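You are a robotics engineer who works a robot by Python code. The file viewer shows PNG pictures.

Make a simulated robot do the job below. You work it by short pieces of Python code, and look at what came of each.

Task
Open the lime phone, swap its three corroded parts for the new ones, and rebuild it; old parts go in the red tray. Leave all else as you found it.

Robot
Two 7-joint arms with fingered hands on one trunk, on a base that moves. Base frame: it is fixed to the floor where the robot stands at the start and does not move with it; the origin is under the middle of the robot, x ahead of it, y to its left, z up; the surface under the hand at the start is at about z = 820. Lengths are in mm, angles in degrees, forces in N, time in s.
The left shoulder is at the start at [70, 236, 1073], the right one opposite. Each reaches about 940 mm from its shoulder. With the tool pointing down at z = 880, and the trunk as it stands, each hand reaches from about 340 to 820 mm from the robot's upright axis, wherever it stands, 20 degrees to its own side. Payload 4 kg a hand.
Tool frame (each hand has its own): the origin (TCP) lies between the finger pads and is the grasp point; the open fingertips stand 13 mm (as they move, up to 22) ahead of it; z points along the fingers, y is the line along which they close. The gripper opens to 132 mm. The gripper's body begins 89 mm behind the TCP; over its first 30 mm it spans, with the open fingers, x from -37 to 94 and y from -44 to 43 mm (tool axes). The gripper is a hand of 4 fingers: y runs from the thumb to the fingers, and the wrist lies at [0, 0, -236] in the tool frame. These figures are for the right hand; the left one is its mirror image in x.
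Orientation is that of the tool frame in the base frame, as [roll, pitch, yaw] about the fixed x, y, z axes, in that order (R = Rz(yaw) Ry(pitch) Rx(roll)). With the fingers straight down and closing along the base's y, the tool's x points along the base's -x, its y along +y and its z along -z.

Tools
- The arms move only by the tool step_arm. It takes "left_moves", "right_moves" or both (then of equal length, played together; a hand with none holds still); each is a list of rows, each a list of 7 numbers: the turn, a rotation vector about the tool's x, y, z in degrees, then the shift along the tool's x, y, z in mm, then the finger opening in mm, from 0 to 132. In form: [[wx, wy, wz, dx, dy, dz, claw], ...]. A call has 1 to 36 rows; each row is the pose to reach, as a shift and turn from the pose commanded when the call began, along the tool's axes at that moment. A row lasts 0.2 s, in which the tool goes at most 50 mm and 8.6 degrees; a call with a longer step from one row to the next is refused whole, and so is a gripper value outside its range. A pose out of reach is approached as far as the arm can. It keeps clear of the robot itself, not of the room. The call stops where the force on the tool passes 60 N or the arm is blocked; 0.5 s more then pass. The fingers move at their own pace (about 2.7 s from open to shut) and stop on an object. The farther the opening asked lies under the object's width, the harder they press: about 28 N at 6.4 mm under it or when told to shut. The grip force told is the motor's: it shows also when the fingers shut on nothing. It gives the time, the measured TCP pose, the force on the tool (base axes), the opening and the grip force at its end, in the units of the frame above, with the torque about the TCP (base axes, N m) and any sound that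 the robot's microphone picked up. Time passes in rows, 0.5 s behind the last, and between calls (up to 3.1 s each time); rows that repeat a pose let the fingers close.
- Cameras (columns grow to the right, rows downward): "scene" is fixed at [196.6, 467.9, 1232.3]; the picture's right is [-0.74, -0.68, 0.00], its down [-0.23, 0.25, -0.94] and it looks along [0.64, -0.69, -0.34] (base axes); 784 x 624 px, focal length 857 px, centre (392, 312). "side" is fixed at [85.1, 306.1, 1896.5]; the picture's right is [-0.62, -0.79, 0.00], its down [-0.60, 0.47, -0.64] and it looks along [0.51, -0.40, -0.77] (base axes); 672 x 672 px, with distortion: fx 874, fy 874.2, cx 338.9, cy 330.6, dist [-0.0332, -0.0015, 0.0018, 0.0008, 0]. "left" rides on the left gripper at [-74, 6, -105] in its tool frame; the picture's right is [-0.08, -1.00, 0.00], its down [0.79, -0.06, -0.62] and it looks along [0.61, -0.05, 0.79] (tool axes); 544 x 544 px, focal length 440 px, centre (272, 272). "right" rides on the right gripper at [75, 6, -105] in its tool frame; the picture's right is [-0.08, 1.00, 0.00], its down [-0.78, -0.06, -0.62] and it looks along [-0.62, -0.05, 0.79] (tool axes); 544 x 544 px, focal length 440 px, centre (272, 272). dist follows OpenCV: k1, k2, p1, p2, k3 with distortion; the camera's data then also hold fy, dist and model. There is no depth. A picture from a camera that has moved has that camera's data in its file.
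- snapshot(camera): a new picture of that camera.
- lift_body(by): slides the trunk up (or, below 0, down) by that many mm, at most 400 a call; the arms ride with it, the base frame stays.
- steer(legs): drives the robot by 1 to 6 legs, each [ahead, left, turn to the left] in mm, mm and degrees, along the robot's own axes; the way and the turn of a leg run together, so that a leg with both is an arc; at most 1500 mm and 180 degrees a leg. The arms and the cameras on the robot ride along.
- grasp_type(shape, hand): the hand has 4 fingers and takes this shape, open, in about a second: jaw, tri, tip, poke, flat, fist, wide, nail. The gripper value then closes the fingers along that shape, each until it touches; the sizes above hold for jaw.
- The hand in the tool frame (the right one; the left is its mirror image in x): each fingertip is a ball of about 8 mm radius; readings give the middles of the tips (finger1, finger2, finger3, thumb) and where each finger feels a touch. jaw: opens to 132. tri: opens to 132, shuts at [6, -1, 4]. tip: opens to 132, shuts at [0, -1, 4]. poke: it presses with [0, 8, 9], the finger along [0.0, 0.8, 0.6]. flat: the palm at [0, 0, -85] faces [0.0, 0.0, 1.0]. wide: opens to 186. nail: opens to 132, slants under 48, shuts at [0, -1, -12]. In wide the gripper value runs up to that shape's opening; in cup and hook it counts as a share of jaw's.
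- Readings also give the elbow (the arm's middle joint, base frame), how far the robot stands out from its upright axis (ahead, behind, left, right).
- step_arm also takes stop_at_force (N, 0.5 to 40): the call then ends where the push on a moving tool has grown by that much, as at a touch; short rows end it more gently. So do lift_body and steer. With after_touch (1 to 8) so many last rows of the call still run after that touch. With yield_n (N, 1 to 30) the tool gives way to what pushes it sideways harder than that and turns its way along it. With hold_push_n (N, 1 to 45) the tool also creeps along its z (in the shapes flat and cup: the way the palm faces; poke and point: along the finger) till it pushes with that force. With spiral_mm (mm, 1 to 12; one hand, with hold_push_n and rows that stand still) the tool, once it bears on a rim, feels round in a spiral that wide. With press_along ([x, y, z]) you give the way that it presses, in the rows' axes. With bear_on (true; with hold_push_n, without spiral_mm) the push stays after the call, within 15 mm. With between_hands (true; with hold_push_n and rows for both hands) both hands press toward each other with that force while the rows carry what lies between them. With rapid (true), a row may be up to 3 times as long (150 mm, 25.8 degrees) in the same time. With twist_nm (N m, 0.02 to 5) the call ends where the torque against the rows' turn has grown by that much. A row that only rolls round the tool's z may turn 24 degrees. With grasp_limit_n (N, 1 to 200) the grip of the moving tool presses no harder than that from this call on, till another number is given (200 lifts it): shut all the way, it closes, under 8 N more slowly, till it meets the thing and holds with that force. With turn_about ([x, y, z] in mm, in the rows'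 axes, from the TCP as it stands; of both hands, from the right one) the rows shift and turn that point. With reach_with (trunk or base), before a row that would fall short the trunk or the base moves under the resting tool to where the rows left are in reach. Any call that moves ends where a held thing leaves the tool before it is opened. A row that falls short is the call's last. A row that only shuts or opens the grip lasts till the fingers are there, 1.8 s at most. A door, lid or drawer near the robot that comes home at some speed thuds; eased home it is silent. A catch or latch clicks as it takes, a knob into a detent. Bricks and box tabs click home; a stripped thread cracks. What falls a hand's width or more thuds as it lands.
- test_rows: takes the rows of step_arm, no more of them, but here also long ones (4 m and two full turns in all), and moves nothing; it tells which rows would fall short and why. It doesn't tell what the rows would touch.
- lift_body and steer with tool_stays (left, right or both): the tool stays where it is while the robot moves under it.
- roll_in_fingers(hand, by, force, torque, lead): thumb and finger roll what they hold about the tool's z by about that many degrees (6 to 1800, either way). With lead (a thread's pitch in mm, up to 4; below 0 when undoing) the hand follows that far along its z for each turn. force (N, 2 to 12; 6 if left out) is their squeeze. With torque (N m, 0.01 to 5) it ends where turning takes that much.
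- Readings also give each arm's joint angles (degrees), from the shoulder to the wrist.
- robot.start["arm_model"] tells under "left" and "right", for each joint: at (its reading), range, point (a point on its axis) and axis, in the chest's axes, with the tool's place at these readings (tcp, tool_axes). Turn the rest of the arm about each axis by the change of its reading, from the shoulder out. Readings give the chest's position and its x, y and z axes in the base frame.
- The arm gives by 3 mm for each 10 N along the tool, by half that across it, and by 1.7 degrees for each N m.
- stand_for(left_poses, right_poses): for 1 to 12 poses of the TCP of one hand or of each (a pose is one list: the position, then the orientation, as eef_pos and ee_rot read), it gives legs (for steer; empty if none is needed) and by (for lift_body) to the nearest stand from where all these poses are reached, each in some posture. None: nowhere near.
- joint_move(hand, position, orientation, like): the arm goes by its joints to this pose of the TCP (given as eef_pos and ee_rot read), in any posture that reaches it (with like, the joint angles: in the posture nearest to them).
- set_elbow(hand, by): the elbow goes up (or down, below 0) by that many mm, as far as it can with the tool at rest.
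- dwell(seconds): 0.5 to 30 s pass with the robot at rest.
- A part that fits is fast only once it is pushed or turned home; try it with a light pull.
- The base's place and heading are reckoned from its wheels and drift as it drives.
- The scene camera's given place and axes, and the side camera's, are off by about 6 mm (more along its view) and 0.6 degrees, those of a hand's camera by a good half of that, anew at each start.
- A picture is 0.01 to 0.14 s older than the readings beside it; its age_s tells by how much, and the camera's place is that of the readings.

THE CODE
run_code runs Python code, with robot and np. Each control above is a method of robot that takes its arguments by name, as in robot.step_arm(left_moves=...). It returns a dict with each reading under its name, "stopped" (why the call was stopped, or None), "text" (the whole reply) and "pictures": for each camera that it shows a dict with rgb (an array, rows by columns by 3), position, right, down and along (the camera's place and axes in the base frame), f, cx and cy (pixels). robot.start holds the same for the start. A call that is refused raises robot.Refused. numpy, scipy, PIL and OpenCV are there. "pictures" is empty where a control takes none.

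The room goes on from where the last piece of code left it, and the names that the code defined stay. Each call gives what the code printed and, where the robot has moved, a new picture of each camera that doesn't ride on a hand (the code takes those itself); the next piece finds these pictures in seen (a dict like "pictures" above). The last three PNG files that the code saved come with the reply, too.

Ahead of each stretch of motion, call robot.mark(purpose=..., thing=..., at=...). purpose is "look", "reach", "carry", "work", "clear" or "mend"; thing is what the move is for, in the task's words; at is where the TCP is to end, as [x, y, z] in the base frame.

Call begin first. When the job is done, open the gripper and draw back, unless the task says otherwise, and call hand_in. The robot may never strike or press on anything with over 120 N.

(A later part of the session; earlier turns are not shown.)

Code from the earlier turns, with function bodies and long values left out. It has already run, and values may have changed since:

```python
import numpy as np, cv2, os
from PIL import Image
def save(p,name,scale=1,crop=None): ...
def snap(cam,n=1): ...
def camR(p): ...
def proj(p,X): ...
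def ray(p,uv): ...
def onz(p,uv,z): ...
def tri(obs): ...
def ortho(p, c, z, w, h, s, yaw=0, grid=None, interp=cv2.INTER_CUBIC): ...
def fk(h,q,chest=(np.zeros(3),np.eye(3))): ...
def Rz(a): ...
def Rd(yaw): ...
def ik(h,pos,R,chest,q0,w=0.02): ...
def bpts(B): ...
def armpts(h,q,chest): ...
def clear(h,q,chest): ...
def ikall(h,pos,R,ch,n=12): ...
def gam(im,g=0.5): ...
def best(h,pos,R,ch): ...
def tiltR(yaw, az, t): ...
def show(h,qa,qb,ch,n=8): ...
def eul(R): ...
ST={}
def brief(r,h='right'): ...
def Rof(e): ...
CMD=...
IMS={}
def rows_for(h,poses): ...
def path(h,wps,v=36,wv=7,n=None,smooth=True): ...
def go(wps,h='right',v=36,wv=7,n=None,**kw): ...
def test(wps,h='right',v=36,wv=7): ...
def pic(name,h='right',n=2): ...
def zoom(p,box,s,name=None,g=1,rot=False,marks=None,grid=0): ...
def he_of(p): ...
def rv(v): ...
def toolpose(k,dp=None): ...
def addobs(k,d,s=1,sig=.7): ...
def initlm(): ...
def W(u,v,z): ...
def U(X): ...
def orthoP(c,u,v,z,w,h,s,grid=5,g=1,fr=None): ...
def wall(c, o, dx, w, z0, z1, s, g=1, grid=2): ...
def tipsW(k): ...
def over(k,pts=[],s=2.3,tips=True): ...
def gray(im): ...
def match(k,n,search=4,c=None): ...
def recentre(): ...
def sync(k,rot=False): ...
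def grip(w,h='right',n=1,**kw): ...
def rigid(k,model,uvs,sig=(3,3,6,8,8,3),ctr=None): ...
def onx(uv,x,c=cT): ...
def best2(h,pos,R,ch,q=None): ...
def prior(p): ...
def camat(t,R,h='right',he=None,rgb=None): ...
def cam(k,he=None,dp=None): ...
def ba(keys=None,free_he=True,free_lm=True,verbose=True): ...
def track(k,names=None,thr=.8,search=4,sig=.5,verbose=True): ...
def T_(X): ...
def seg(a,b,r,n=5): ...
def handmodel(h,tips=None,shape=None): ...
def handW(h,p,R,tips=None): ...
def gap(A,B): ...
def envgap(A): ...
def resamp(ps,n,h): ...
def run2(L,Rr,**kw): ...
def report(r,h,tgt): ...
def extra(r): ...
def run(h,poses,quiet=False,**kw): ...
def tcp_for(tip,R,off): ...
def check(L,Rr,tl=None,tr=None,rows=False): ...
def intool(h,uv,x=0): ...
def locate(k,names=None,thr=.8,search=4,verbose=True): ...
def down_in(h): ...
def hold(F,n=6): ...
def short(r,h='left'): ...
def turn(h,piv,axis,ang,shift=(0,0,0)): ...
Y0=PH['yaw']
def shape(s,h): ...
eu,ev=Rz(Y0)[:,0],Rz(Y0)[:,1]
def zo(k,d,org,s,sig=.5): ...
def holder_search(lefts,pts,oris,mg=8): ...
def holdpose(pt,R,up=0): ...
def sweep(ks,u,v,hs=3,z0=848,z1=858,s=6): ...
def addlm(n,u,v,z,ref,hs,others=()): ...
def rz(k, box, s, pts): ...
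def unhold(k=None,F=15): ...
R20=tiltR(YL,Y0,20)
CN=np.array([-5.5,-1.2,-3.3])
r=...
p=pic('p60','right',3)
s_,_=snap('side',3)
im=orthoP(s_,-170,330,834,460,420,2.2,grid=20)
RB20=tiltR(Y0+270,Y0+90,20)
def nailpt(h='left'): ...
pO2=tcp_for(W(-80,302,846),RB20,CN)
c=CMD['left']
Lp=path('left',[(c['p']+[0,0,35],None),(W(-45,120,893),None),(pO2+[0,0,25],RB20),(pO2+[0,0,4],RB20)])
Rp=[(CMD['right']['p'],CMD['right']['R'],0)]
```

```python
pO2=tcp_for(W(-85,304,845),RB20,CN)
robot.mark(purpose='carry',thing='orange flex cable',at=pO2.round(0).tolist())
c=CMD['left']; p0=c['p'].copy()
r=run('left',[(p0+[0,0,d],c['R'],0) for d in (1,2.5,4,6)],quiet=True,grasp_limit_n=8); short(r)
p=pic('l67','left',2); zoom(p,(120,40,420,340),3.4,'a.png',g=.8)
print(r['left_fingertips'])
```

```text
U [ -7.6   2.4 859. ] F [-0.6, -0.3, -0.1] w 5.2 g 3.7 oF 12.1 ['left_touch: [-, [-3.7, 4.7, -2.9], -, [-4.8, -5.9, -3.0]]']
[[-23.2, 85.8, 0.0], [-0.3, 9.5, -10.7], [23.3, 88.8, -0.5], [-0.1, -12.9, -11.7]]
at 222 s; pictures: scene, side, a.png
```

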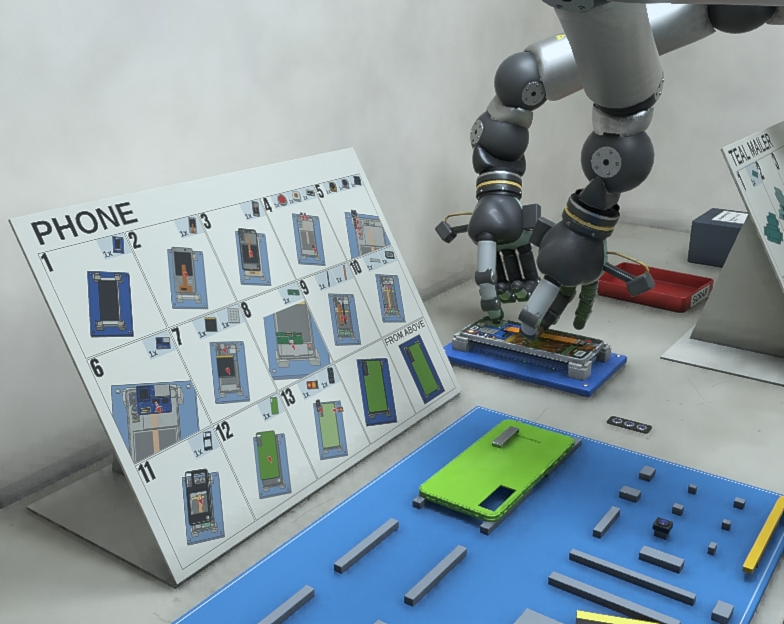

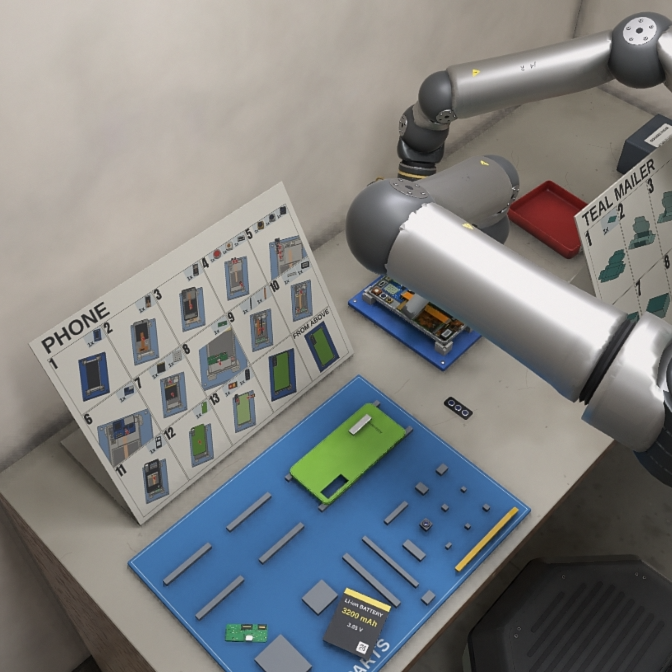

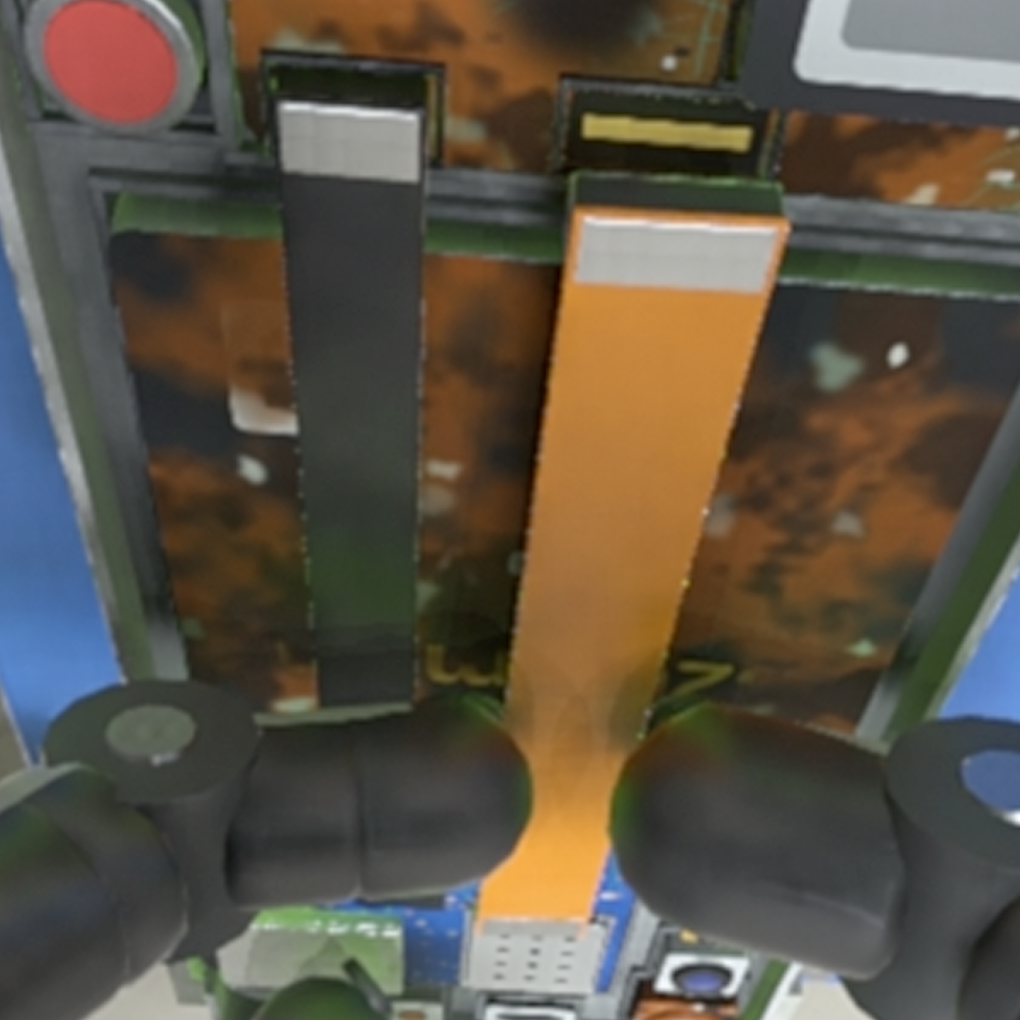

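```python
c=CMD['left']
Lp=path('left',[(c['p']+[0,0,32],None),(W(-50,120,893),None),(pO2+[0,0,27],RB20),(pO2+[0,0,7],RB20)],v=30,wv=6)
r=run('left',Lp,quiet=True); short(r)
p=pic('l68','left',2); zoom(p,(0,0,544,544),2,'a.png',g=.8)
print(r['left_fingertips'])
```

```text
U [-81.7 309.3 849.1] F [-0.2, -1.0, 0.3] w 5.1 g 3.1 oF 13.7 ['left_touch: [-, [-5.3, 5.9, -3.2], -, [-4.7, -6.1, -2.8]]']
[[-23.3, 87.8, -2.0], [-0.3, 10.1, -9.5], [23.3, 88.8, -0.5], [-0.4, -12.0, -12.8]]
at 227 s; pictures: scene, side, a.png
```

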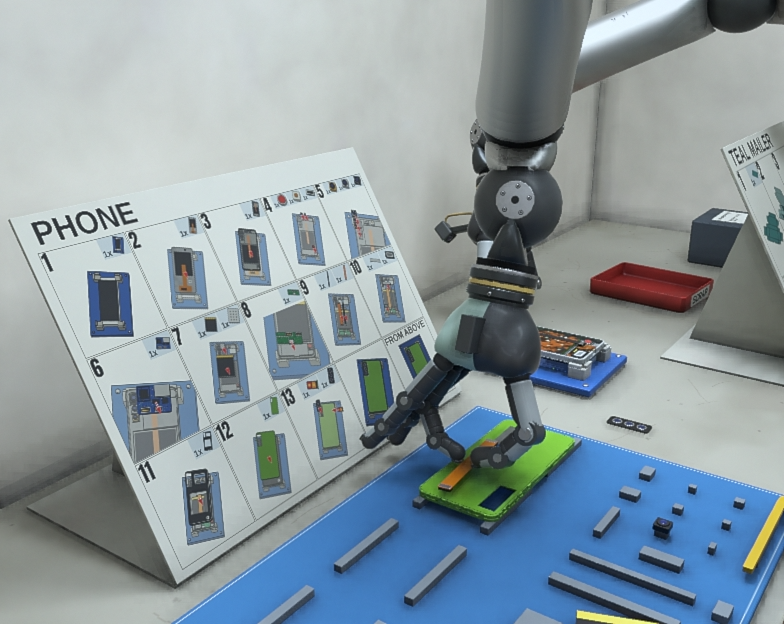

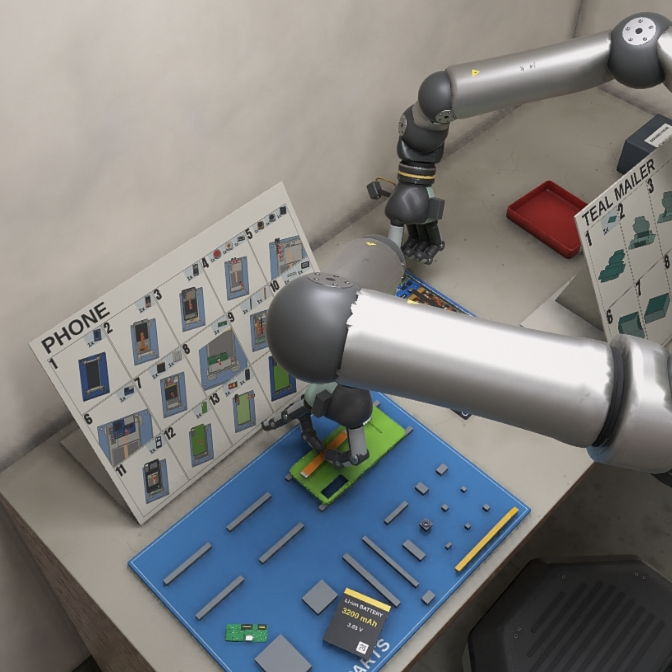

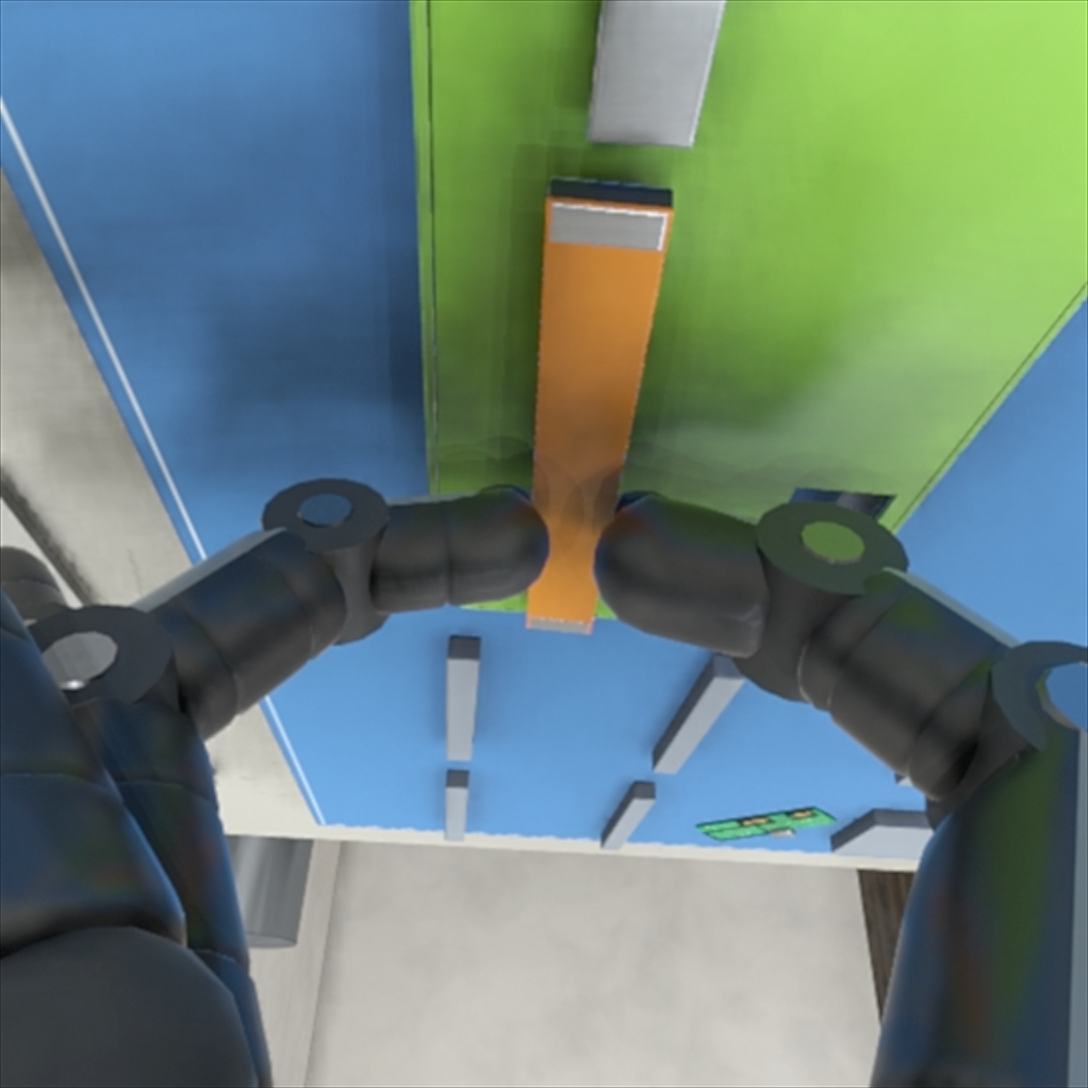

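```python
c=CMD['left']; p0=c['p'].copy()
r=run('left',[(p0+[0,0,-d]+ev*1.0,c['R'],0) for d in (2,4,5,6,6.7)],quiet=True,stop_at_force=1.5); short(r)
p=pic('l69','left',2); zoom(p,(120,40,420,340),3.4,'a.png',g=.8)
sc_,_=snap('scene',3); zoom(sc_,(340,370,600,550),4,'b.png')
```

```text
L t 229.1 U [-84.4 312.5 843.8] err [-0.7  1.1 -0.3] [ 0.  -0.1  0.4] F [-0.1, -0.4, 0.3] M [-0.01, 0.01, -0.01] w 5.3 g 4.5 q [99, 34, -127, 106, -75, -8, 160] clr 109
   >> left_touch: [-, [-5.8, 4.6, -3.1], -, [-5.0, -7.4, -3.4]]
   >> right_still pressing with: 15
   >> right_touch: [-, -, -, [6.1, 2.7, 14.2]]
   >> stopped in row 5 (left hand): the force on the tool changed by as much as was asked; the commanded pose now lies on the row's line, as far along as the tool got
U [-84.4 312.5 843.8] F [-0.1, -0.4, 0.3] w 5.3 g 4.5 oF 13.8 ['left_touch: [-, [-5.8, 4.6, -3.1], -, [-5.0, -7.4, -3.4]]', "stopped in row 5 (left hand): the force on the tool changed by as much as was asked; the commanded pose now lies on the row's line, as far along as the tool got"]
at 229 s; pictures: scene, side, a.png, b.png
```

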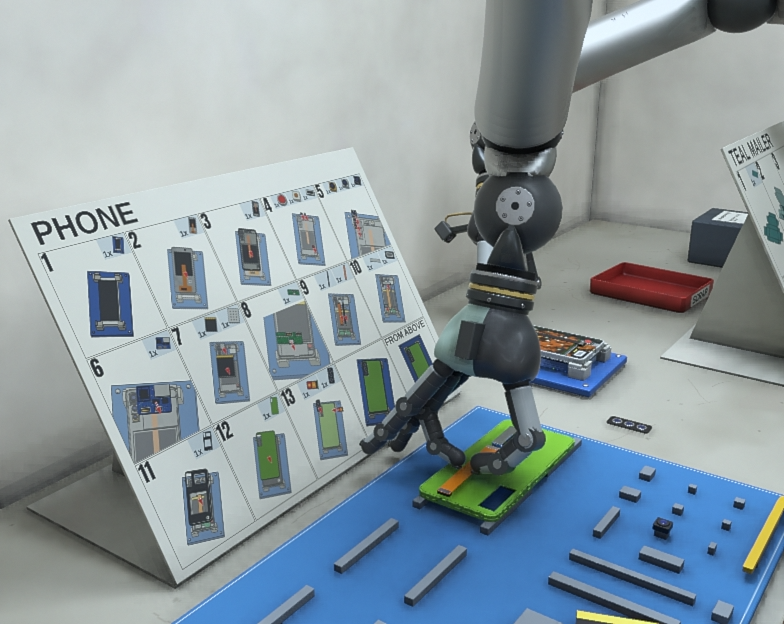

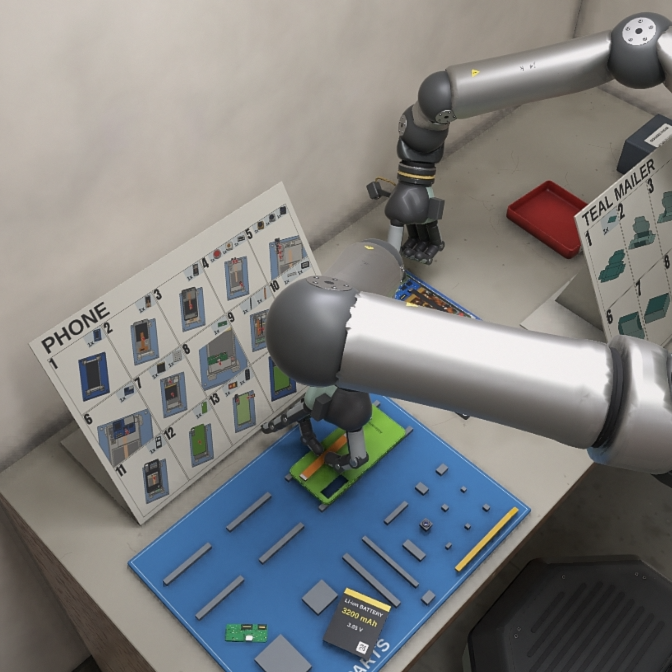

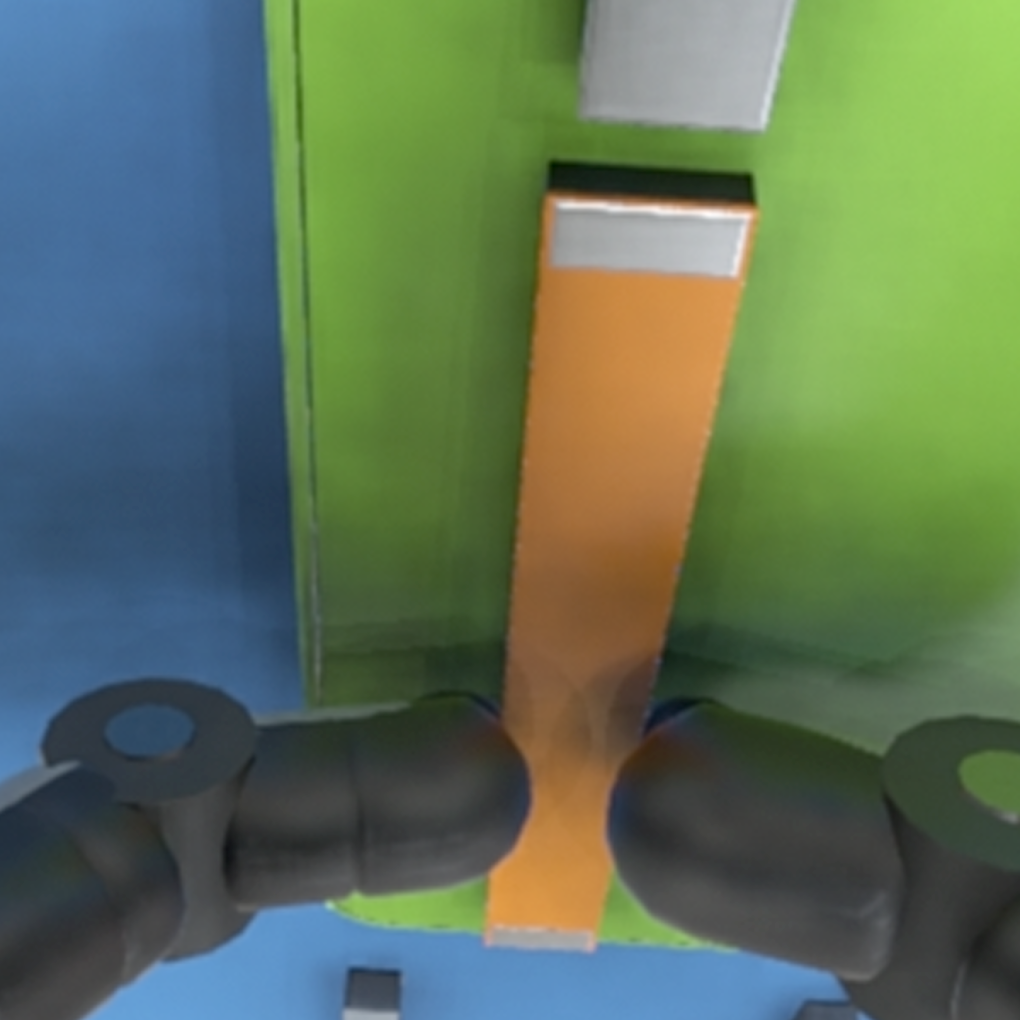

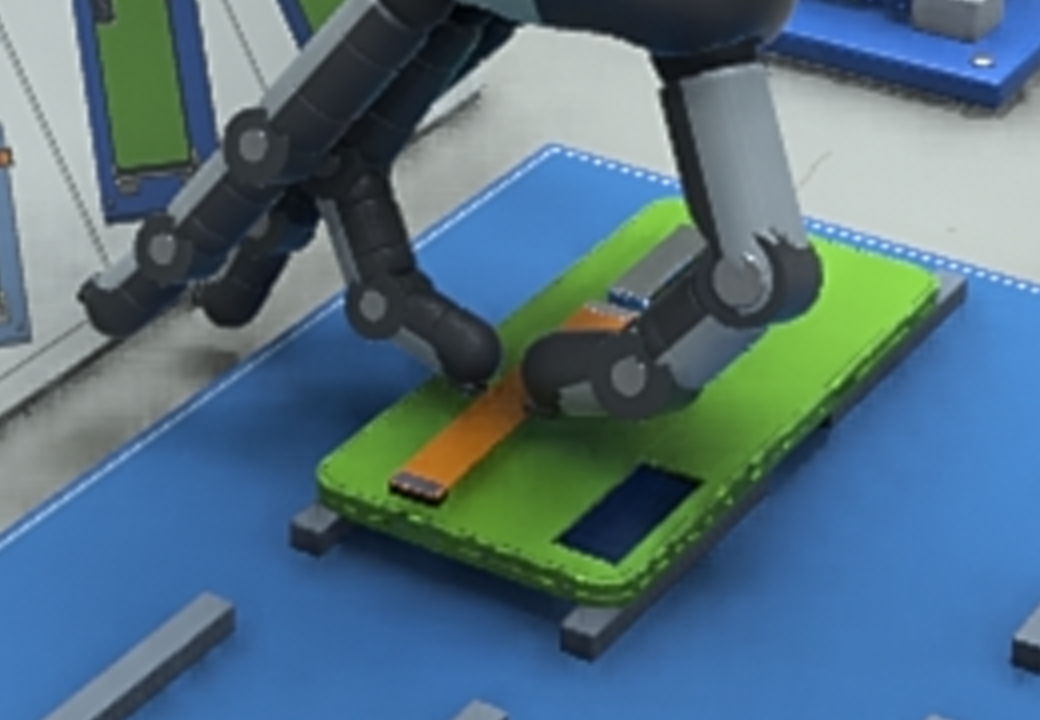

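```python
FO=dict(p=CMD['left']['p'].copy(),R=CMD['left']['R'].copy())
pK=tcp_for(W(-14.3,-14.7,854.2),R20,CN)
robot.mark(purpose='clear',thing='orange flex cable',at=(FO['p']+[0,0,10]).round(0).tolist())
c=CMD['left']; p0=c['p'].copy()
r=run('left',[(p0,c['R'],11),(p0,c['R'],11),(p0+[0,0,3],c['R'],11),(p0+[0,0,10],c['R'],11)],quiet=True); short(r)
p=pic('l70','left',2); zoom(p,(0,0,544,544),2,'a.png',g=.8)
print(r['left_fingertips'])
c=CMD['left']
Lp=path('left',[(c['p']+[0,0,20],None),(W(-55,120,895),None),(pK+[0,0,35]-eu*8,R20),(pK+[0,0,8],R20)])
Rp=[(CMD['right']['p'],CMD['right']['R'],0)]
check(Lp,Rp,rows=True)
A=handW('right',np.array(ST['right_eef_pos']),CMD['right']['R'])
print([round(gap(handW('left',pK+[0,0,d],R20),A)) for d in (0,8,20,35)])
```

```text
U [-85.1 311.5 853.5] F [-0.8, 0.2, -0.3] w 10.1 g 0.1 oF 15.9 []
[[-22.9, 102.0, -12.3], [0.1, 14.3, -9.9], [23.6, 101.4, -12.0], [0.1, -14.1, -12.4]]
rows 22 hand gap min -5 end 19 env L 7 R 124
['every row is in reach']
[22, 20, 18, 19]
at 231 s; pictures: scene, side, a.png
```

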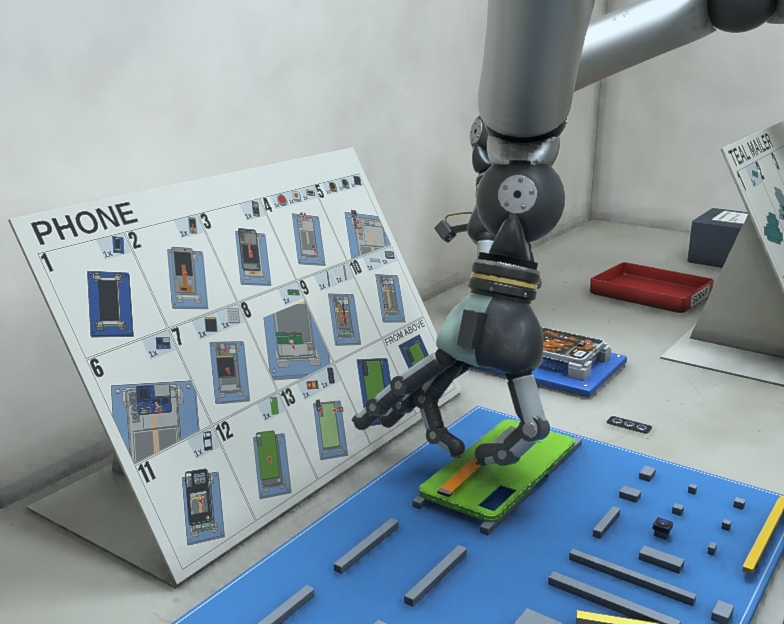

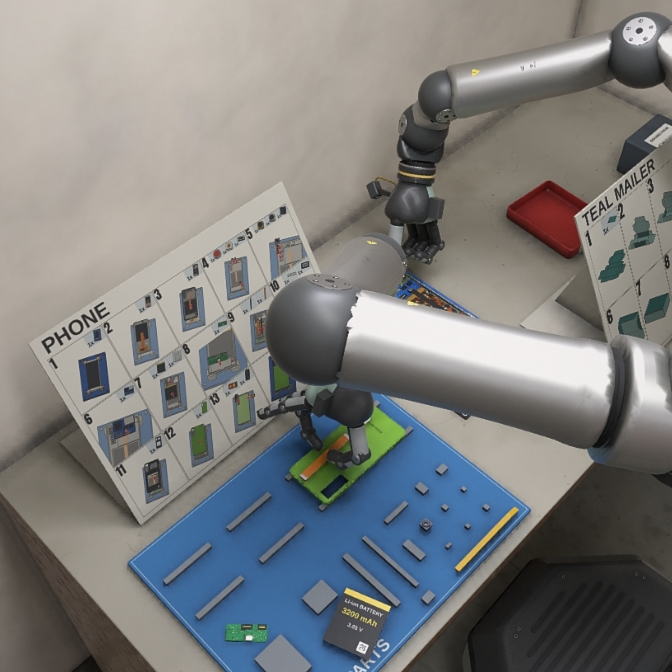

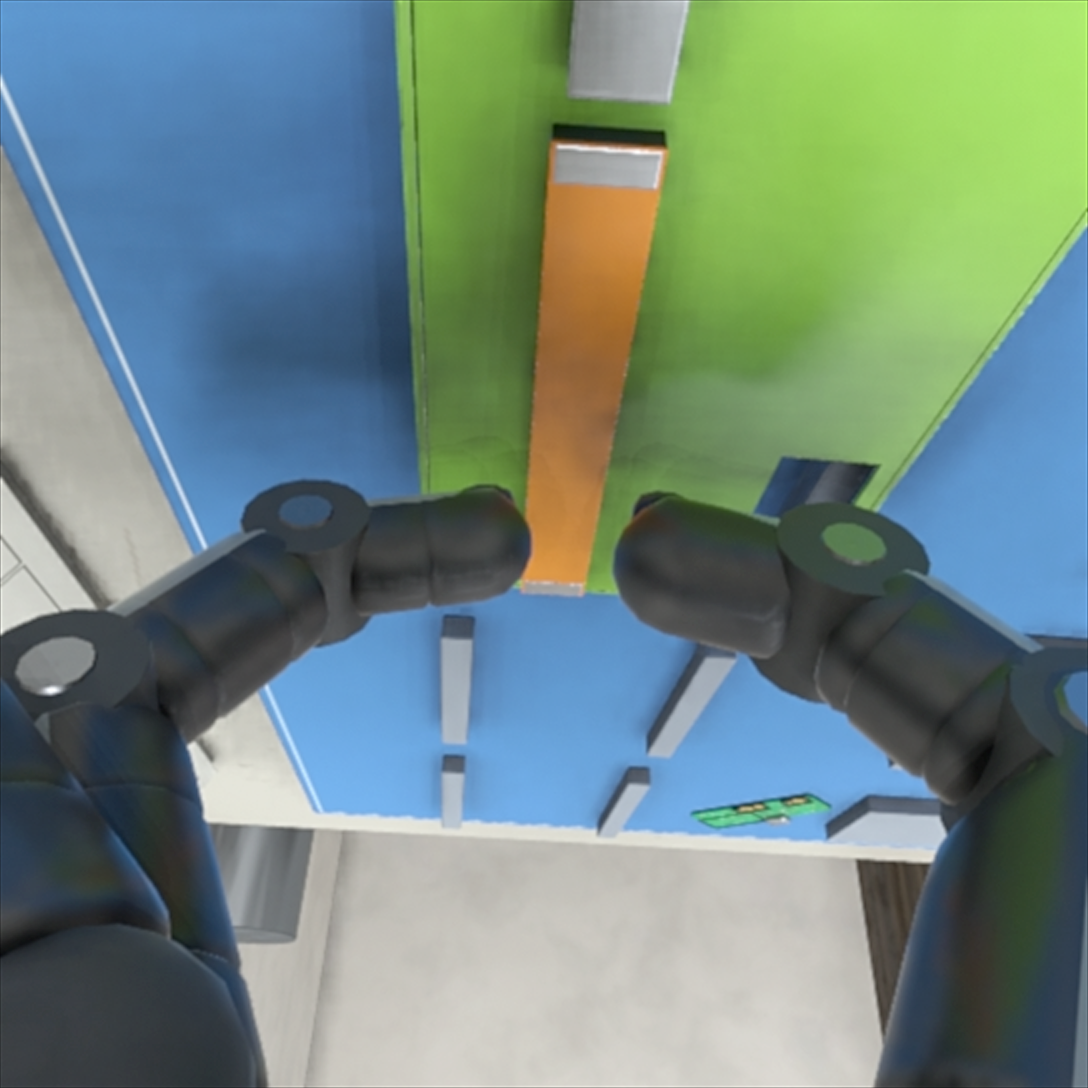

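```python
c=CMD['left']
Rm=tiltR(Y0+195,Y0+15,20)
Lp=path('left',[(c['p']+[0,0,20]-eu*4,None),(W(-75,110,895),Rm),(pK+[0,0,35]-eu*22+ev*15,R20),(pK+[0,0,8],R20)])
ok=check(Lp,Rp,rows=True)
A=handW('right',np.array(ST['right_eef_pos']),CMD['right']['R'])
g=[round(gap(handW('left',a[0],a[1]),A)) for a in Lp]; e=[round(envgap(handW('left',a[0],a[1]))) for a in Lp]; print(g,e)
if min(g)>8 and min(e)>=6:
    robot.mark(purpose='reach',thing='black flex cable',at=pK.round(0).tolist())
    r=run('left',Lp,quiet=True); short(r)
    p=pic('l71','left',3); locate('l71'); zoom(p,(0,0,544,544),2,'a.png',g=.8)
    Image.fromarray(orthoP(cam('l71'),-25,-5,854.9,70,110,9,g=.8)).save('b.png')
    print(r['left_fingertips'])
```

```text
rows 18 hand gap min 19 end 19 env L 21 R 124
['every row is in reach']
[220, 219, 216, 207, 185, 162, 143, 128, 113, 96, 85, 82, 65, 47, 42, 32, 23, 20] [21, 29, 31, 34, 35, 37, 40, 45, 55, 75, 99, 114, 115, 110, 89, 75, 75, 76]
U [ -8.6 -19.5 861.3] F [1.0, 0.0, 0.3] w 10.1 g 0.0 oF 14.5 []
l71 D3(2.7,0.6)0.96 EP(1.0,1.9)0.92 c1(0.9,1.2)0.95 BB(0.4,1.3)0.96 BC(0.6,1.2)0.95 BE(0.4,1.0)0.99 BF(0.5,1.3)0.94
l71 [ 0.11 -1.04 -0.4   0.02  0.07  0.01] n 7 rms px 0.64 [('EP', 1.5)]
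  tool U [ -8.27 -19.3  861.26] rot err [0.17 0.08 0.33]
[[-22.9, 102.0, -12.3], [0.1, 14.3, -9.9], [23.6, 101.4, -12.0], [0.1, -14.1, -12.4]]
at 235 s; pictures: scene, side, a.png, b.png
```

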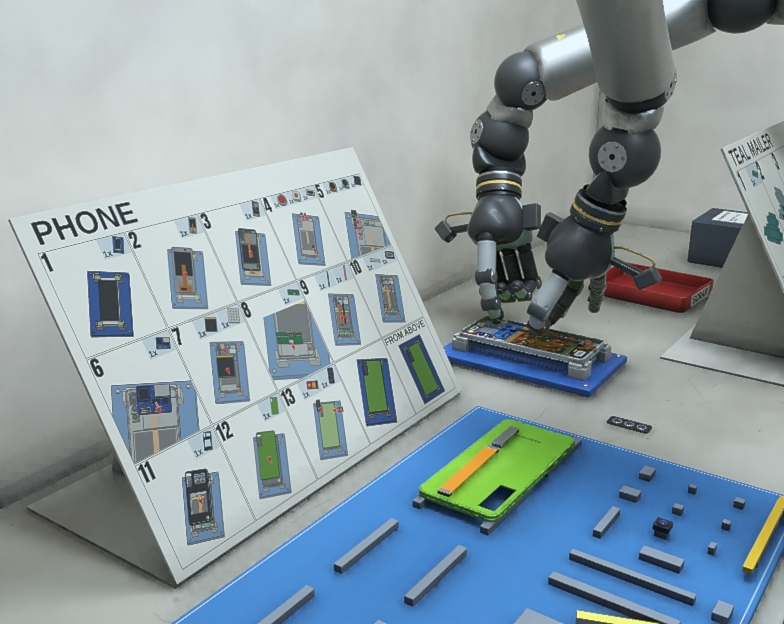

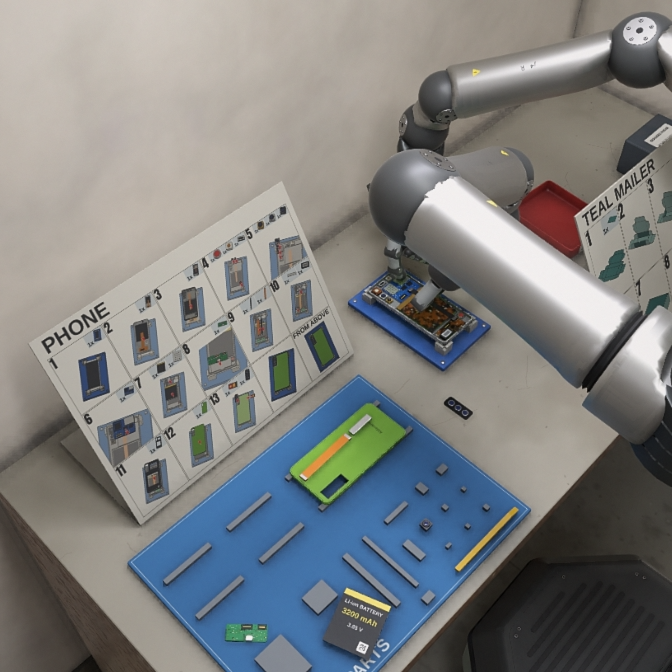

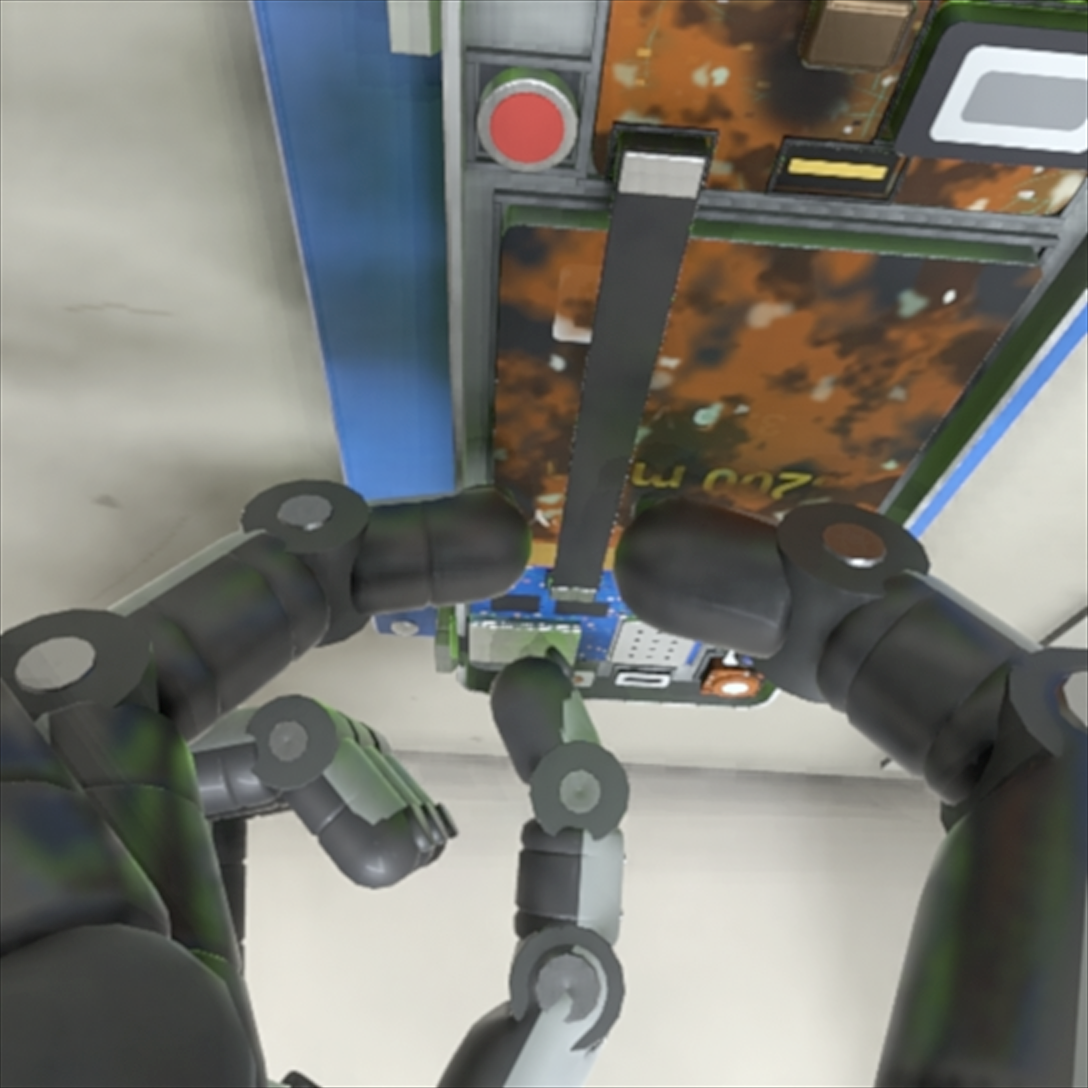

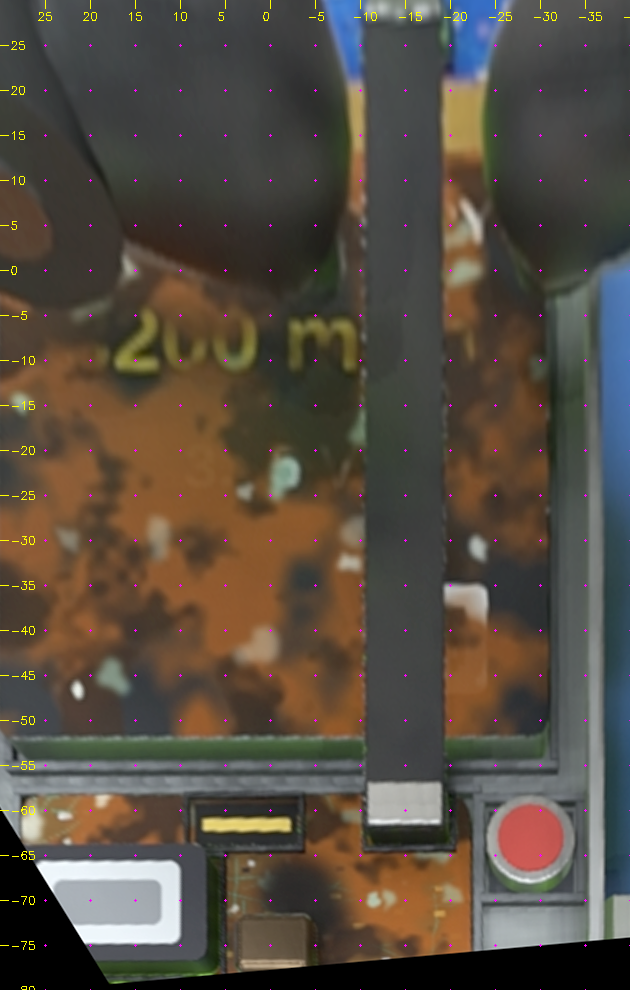

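```python
sync('l71')
r=run('left',[(pK+[0,0,d],R20,11) for d in (5,2.5,1.0,.5)],quiet=True); short(r)
p=pic('l72','left',2); locate('l72'); 
zoom(p,(160,170,410,340),4,'a.png',g=.7)
```

```text
sync [ 0.26 -3.4   0.28] [0.17 0.08 0.33]
U [ -5.4 -13.4 854.1] F [0.3, 0.3, 0.3] w 10.1 g 0.1 oF 12.9 []
l72 EP(-0.8,-1.3)0.91 c1(-0.8,-0.7)0.95 BB(-0.3,-0.5)0.96 BE(-0.4,-0.5)0.99 BF(-0.4,-0.6)0.90
l72 [ 0.24  0.6   0.1   0.02 -0.04  0.09] n 5 rms px 0.51 []
  tool U [ -6.15 -13.8  854.26] rot err [ 0.16 -0.06  0.45]
at 236 s; pictures: scene, side, a.png
```

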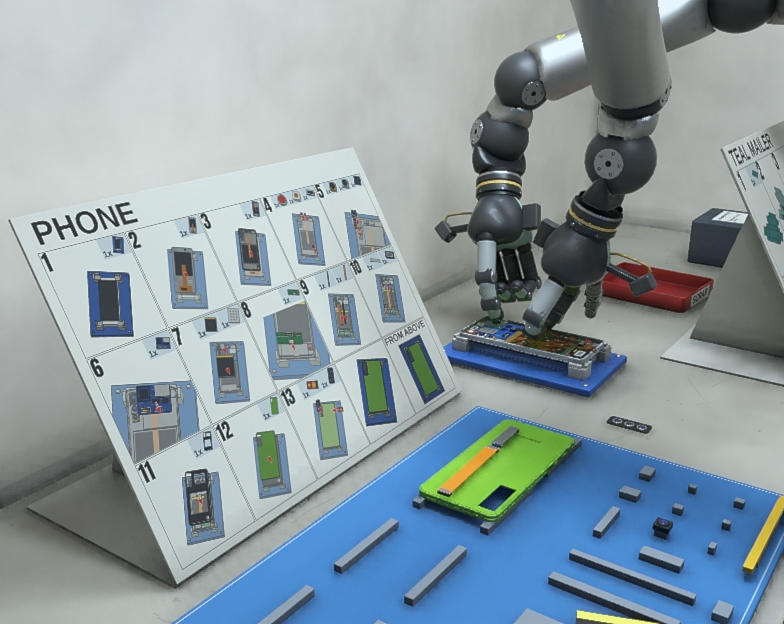

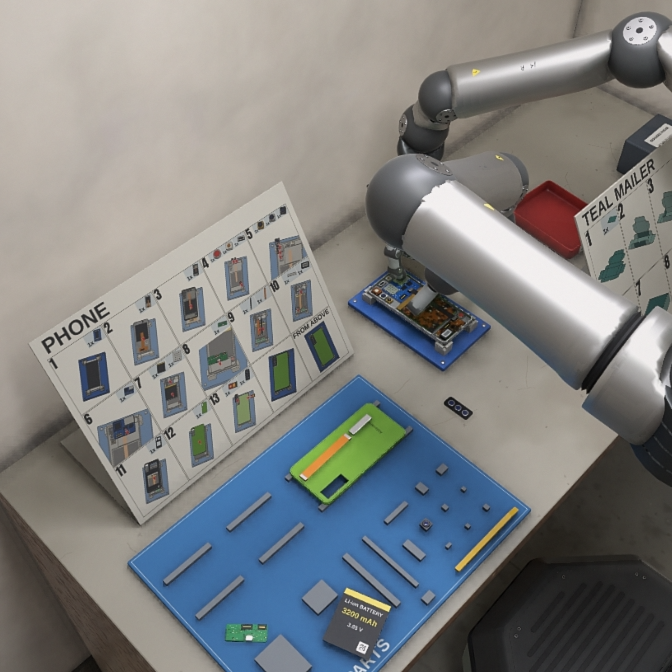

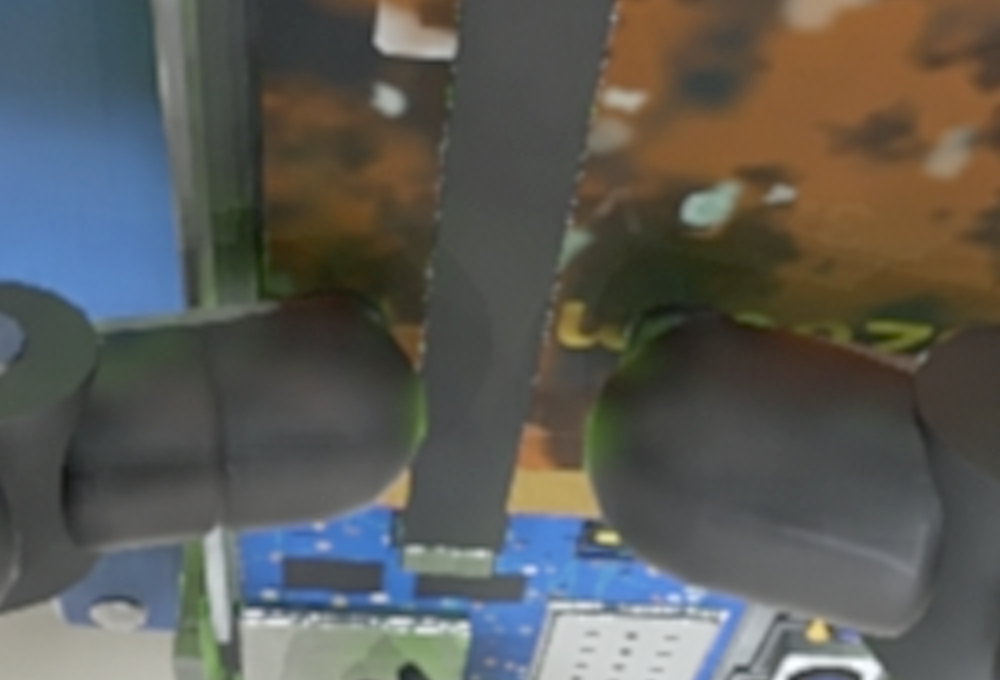

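```python
sync('l72')
robot.mark(purpose='work',thing='black flex cable',at=pK.round(0).tolist())
t=pK+eu*.5+ev*.3
r=run('left',[(t+[0,0,.8],R20,11),(t+[0,0,-.3],R20,11)],quiet=True); short(r)
c=CMD['left']
r=run('left',[(c['p'],R20,11)]*4,quiet=True,hold_push_n=3,press_along=down_in('left')); short(r)
p=pic('l73','left',2); locate('l73'); 
zoom(p,(160,170,410,340),4,'a.png',g=.7); print(r['left_fingertips'])
```

```text
sync [1.51 2.36 0.78] [ 0.16 -0.06  0.45]
U [ -6.8 -15.  852.4] F [0.1, 1.1, 1.6] w 10.8 g 0.1 oF 13.3 ['left_touch: [-, [-5.2, 8.1, -3.2], -, [-5.9, -8.6, -3.2]]']
U [ -7.  -14.5 851.9] F [1.3, 0.8, 3.2] w 11.7 g 0.1 oF 15.9 ['left_mean force: [0.88, 0.12, 2.36]', 'left_touch: [-, -, -, [-5.6, -8.3, -3.9]]']
l73 EP(0.7,-0.5)0.91 c1(0.6,0.1)0.95 BB(0.7,0.2)0.96 BE(0.6,0.1)0.99 BF(0.6,0.2)0.81
l73 [-0.41 -0.11 -0.13  0.02 -0.03  0.09] n 5 rms px 0.47 []
  tool U [ -7.78 -15.04 852.3 ] rot err [ 0.16 -0.1   0.42]
[[-22.9, 102.0, -12.3], [0.5, 12.9, -10.4], [23.6, 101.4, -12.0], [-0.7, -14.6, -12.8]]
at 238 s; pictures: scene, side, a.png
```

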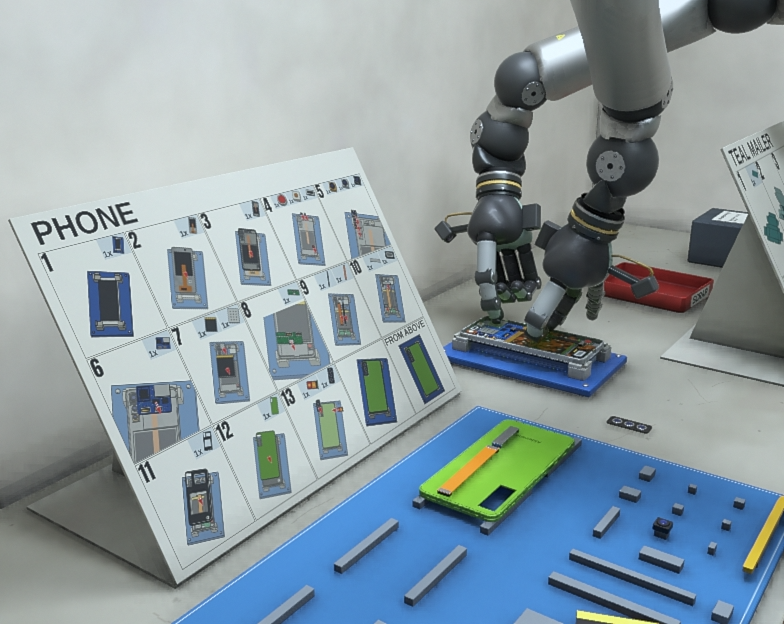

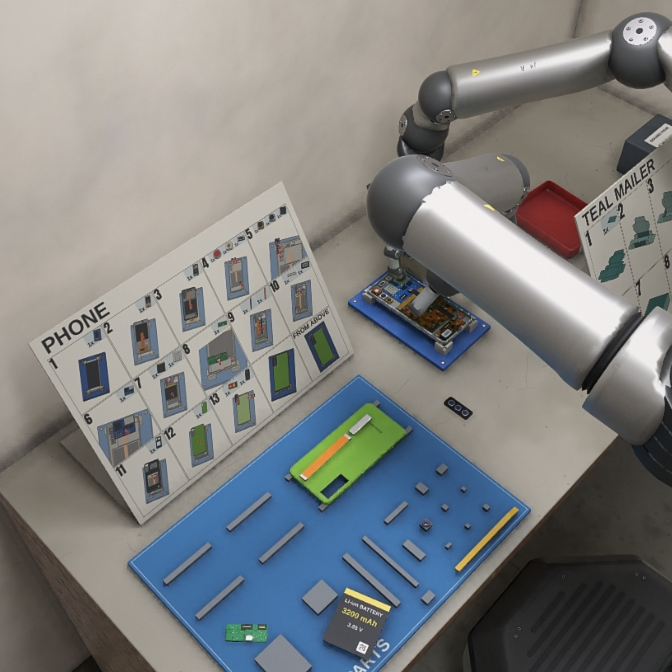

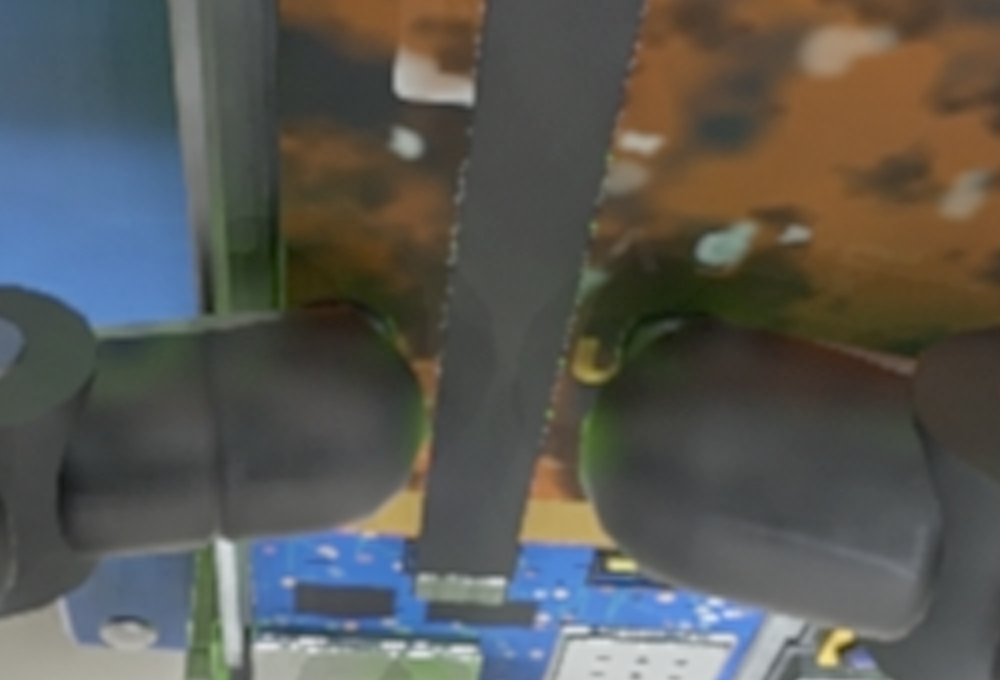

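```python
c=CMD['left']
r=run('left',[(c['p'],R20,0)]*6,quiet=True,hold_push_n=3,press_along=down_in('left'),grasp_limit_n=15); short(r)
print(r['left_fingertips'])
p=pic('l74','left',2); locate('l74'); 
zoom(p,(160,170,410,340),4,'a.png',g=.7)
```

```text
U [ -7.8 -15.1 851.4] F [-0.4, -2.2, 1.9] w 3.5 g 14.9 oF 16.4 ['left_mean force: [0.13, -0.97, 2.57]', 'left_touch: [-, [-4.5, 4.0, -4.0], -, [-4.4, -5.4, -4.0]]']
[[-22.1, 87.9, 1.2], [-0.2, 8.4, -10.2], [23.1, 89.4, -2.4], [0.5, -12.1, -13.2]]
l74 EP(-0.2,1.1)0.91 c1(-0.2,0.1)0.95 BB(0.0,0.3)0.96 BE(-0.1,0.2)0.99
l74 [-0.01 -0.31  0.09 -0.03 -0.01 -0.04] n 4 rms px 0.88 [('EP', 1.7)]
  tool U [ -8.5  -15.91 852.25] rot err [ 0.12 -0.04  0.29]
at 240 s; pictures: scene, side, a.png
```

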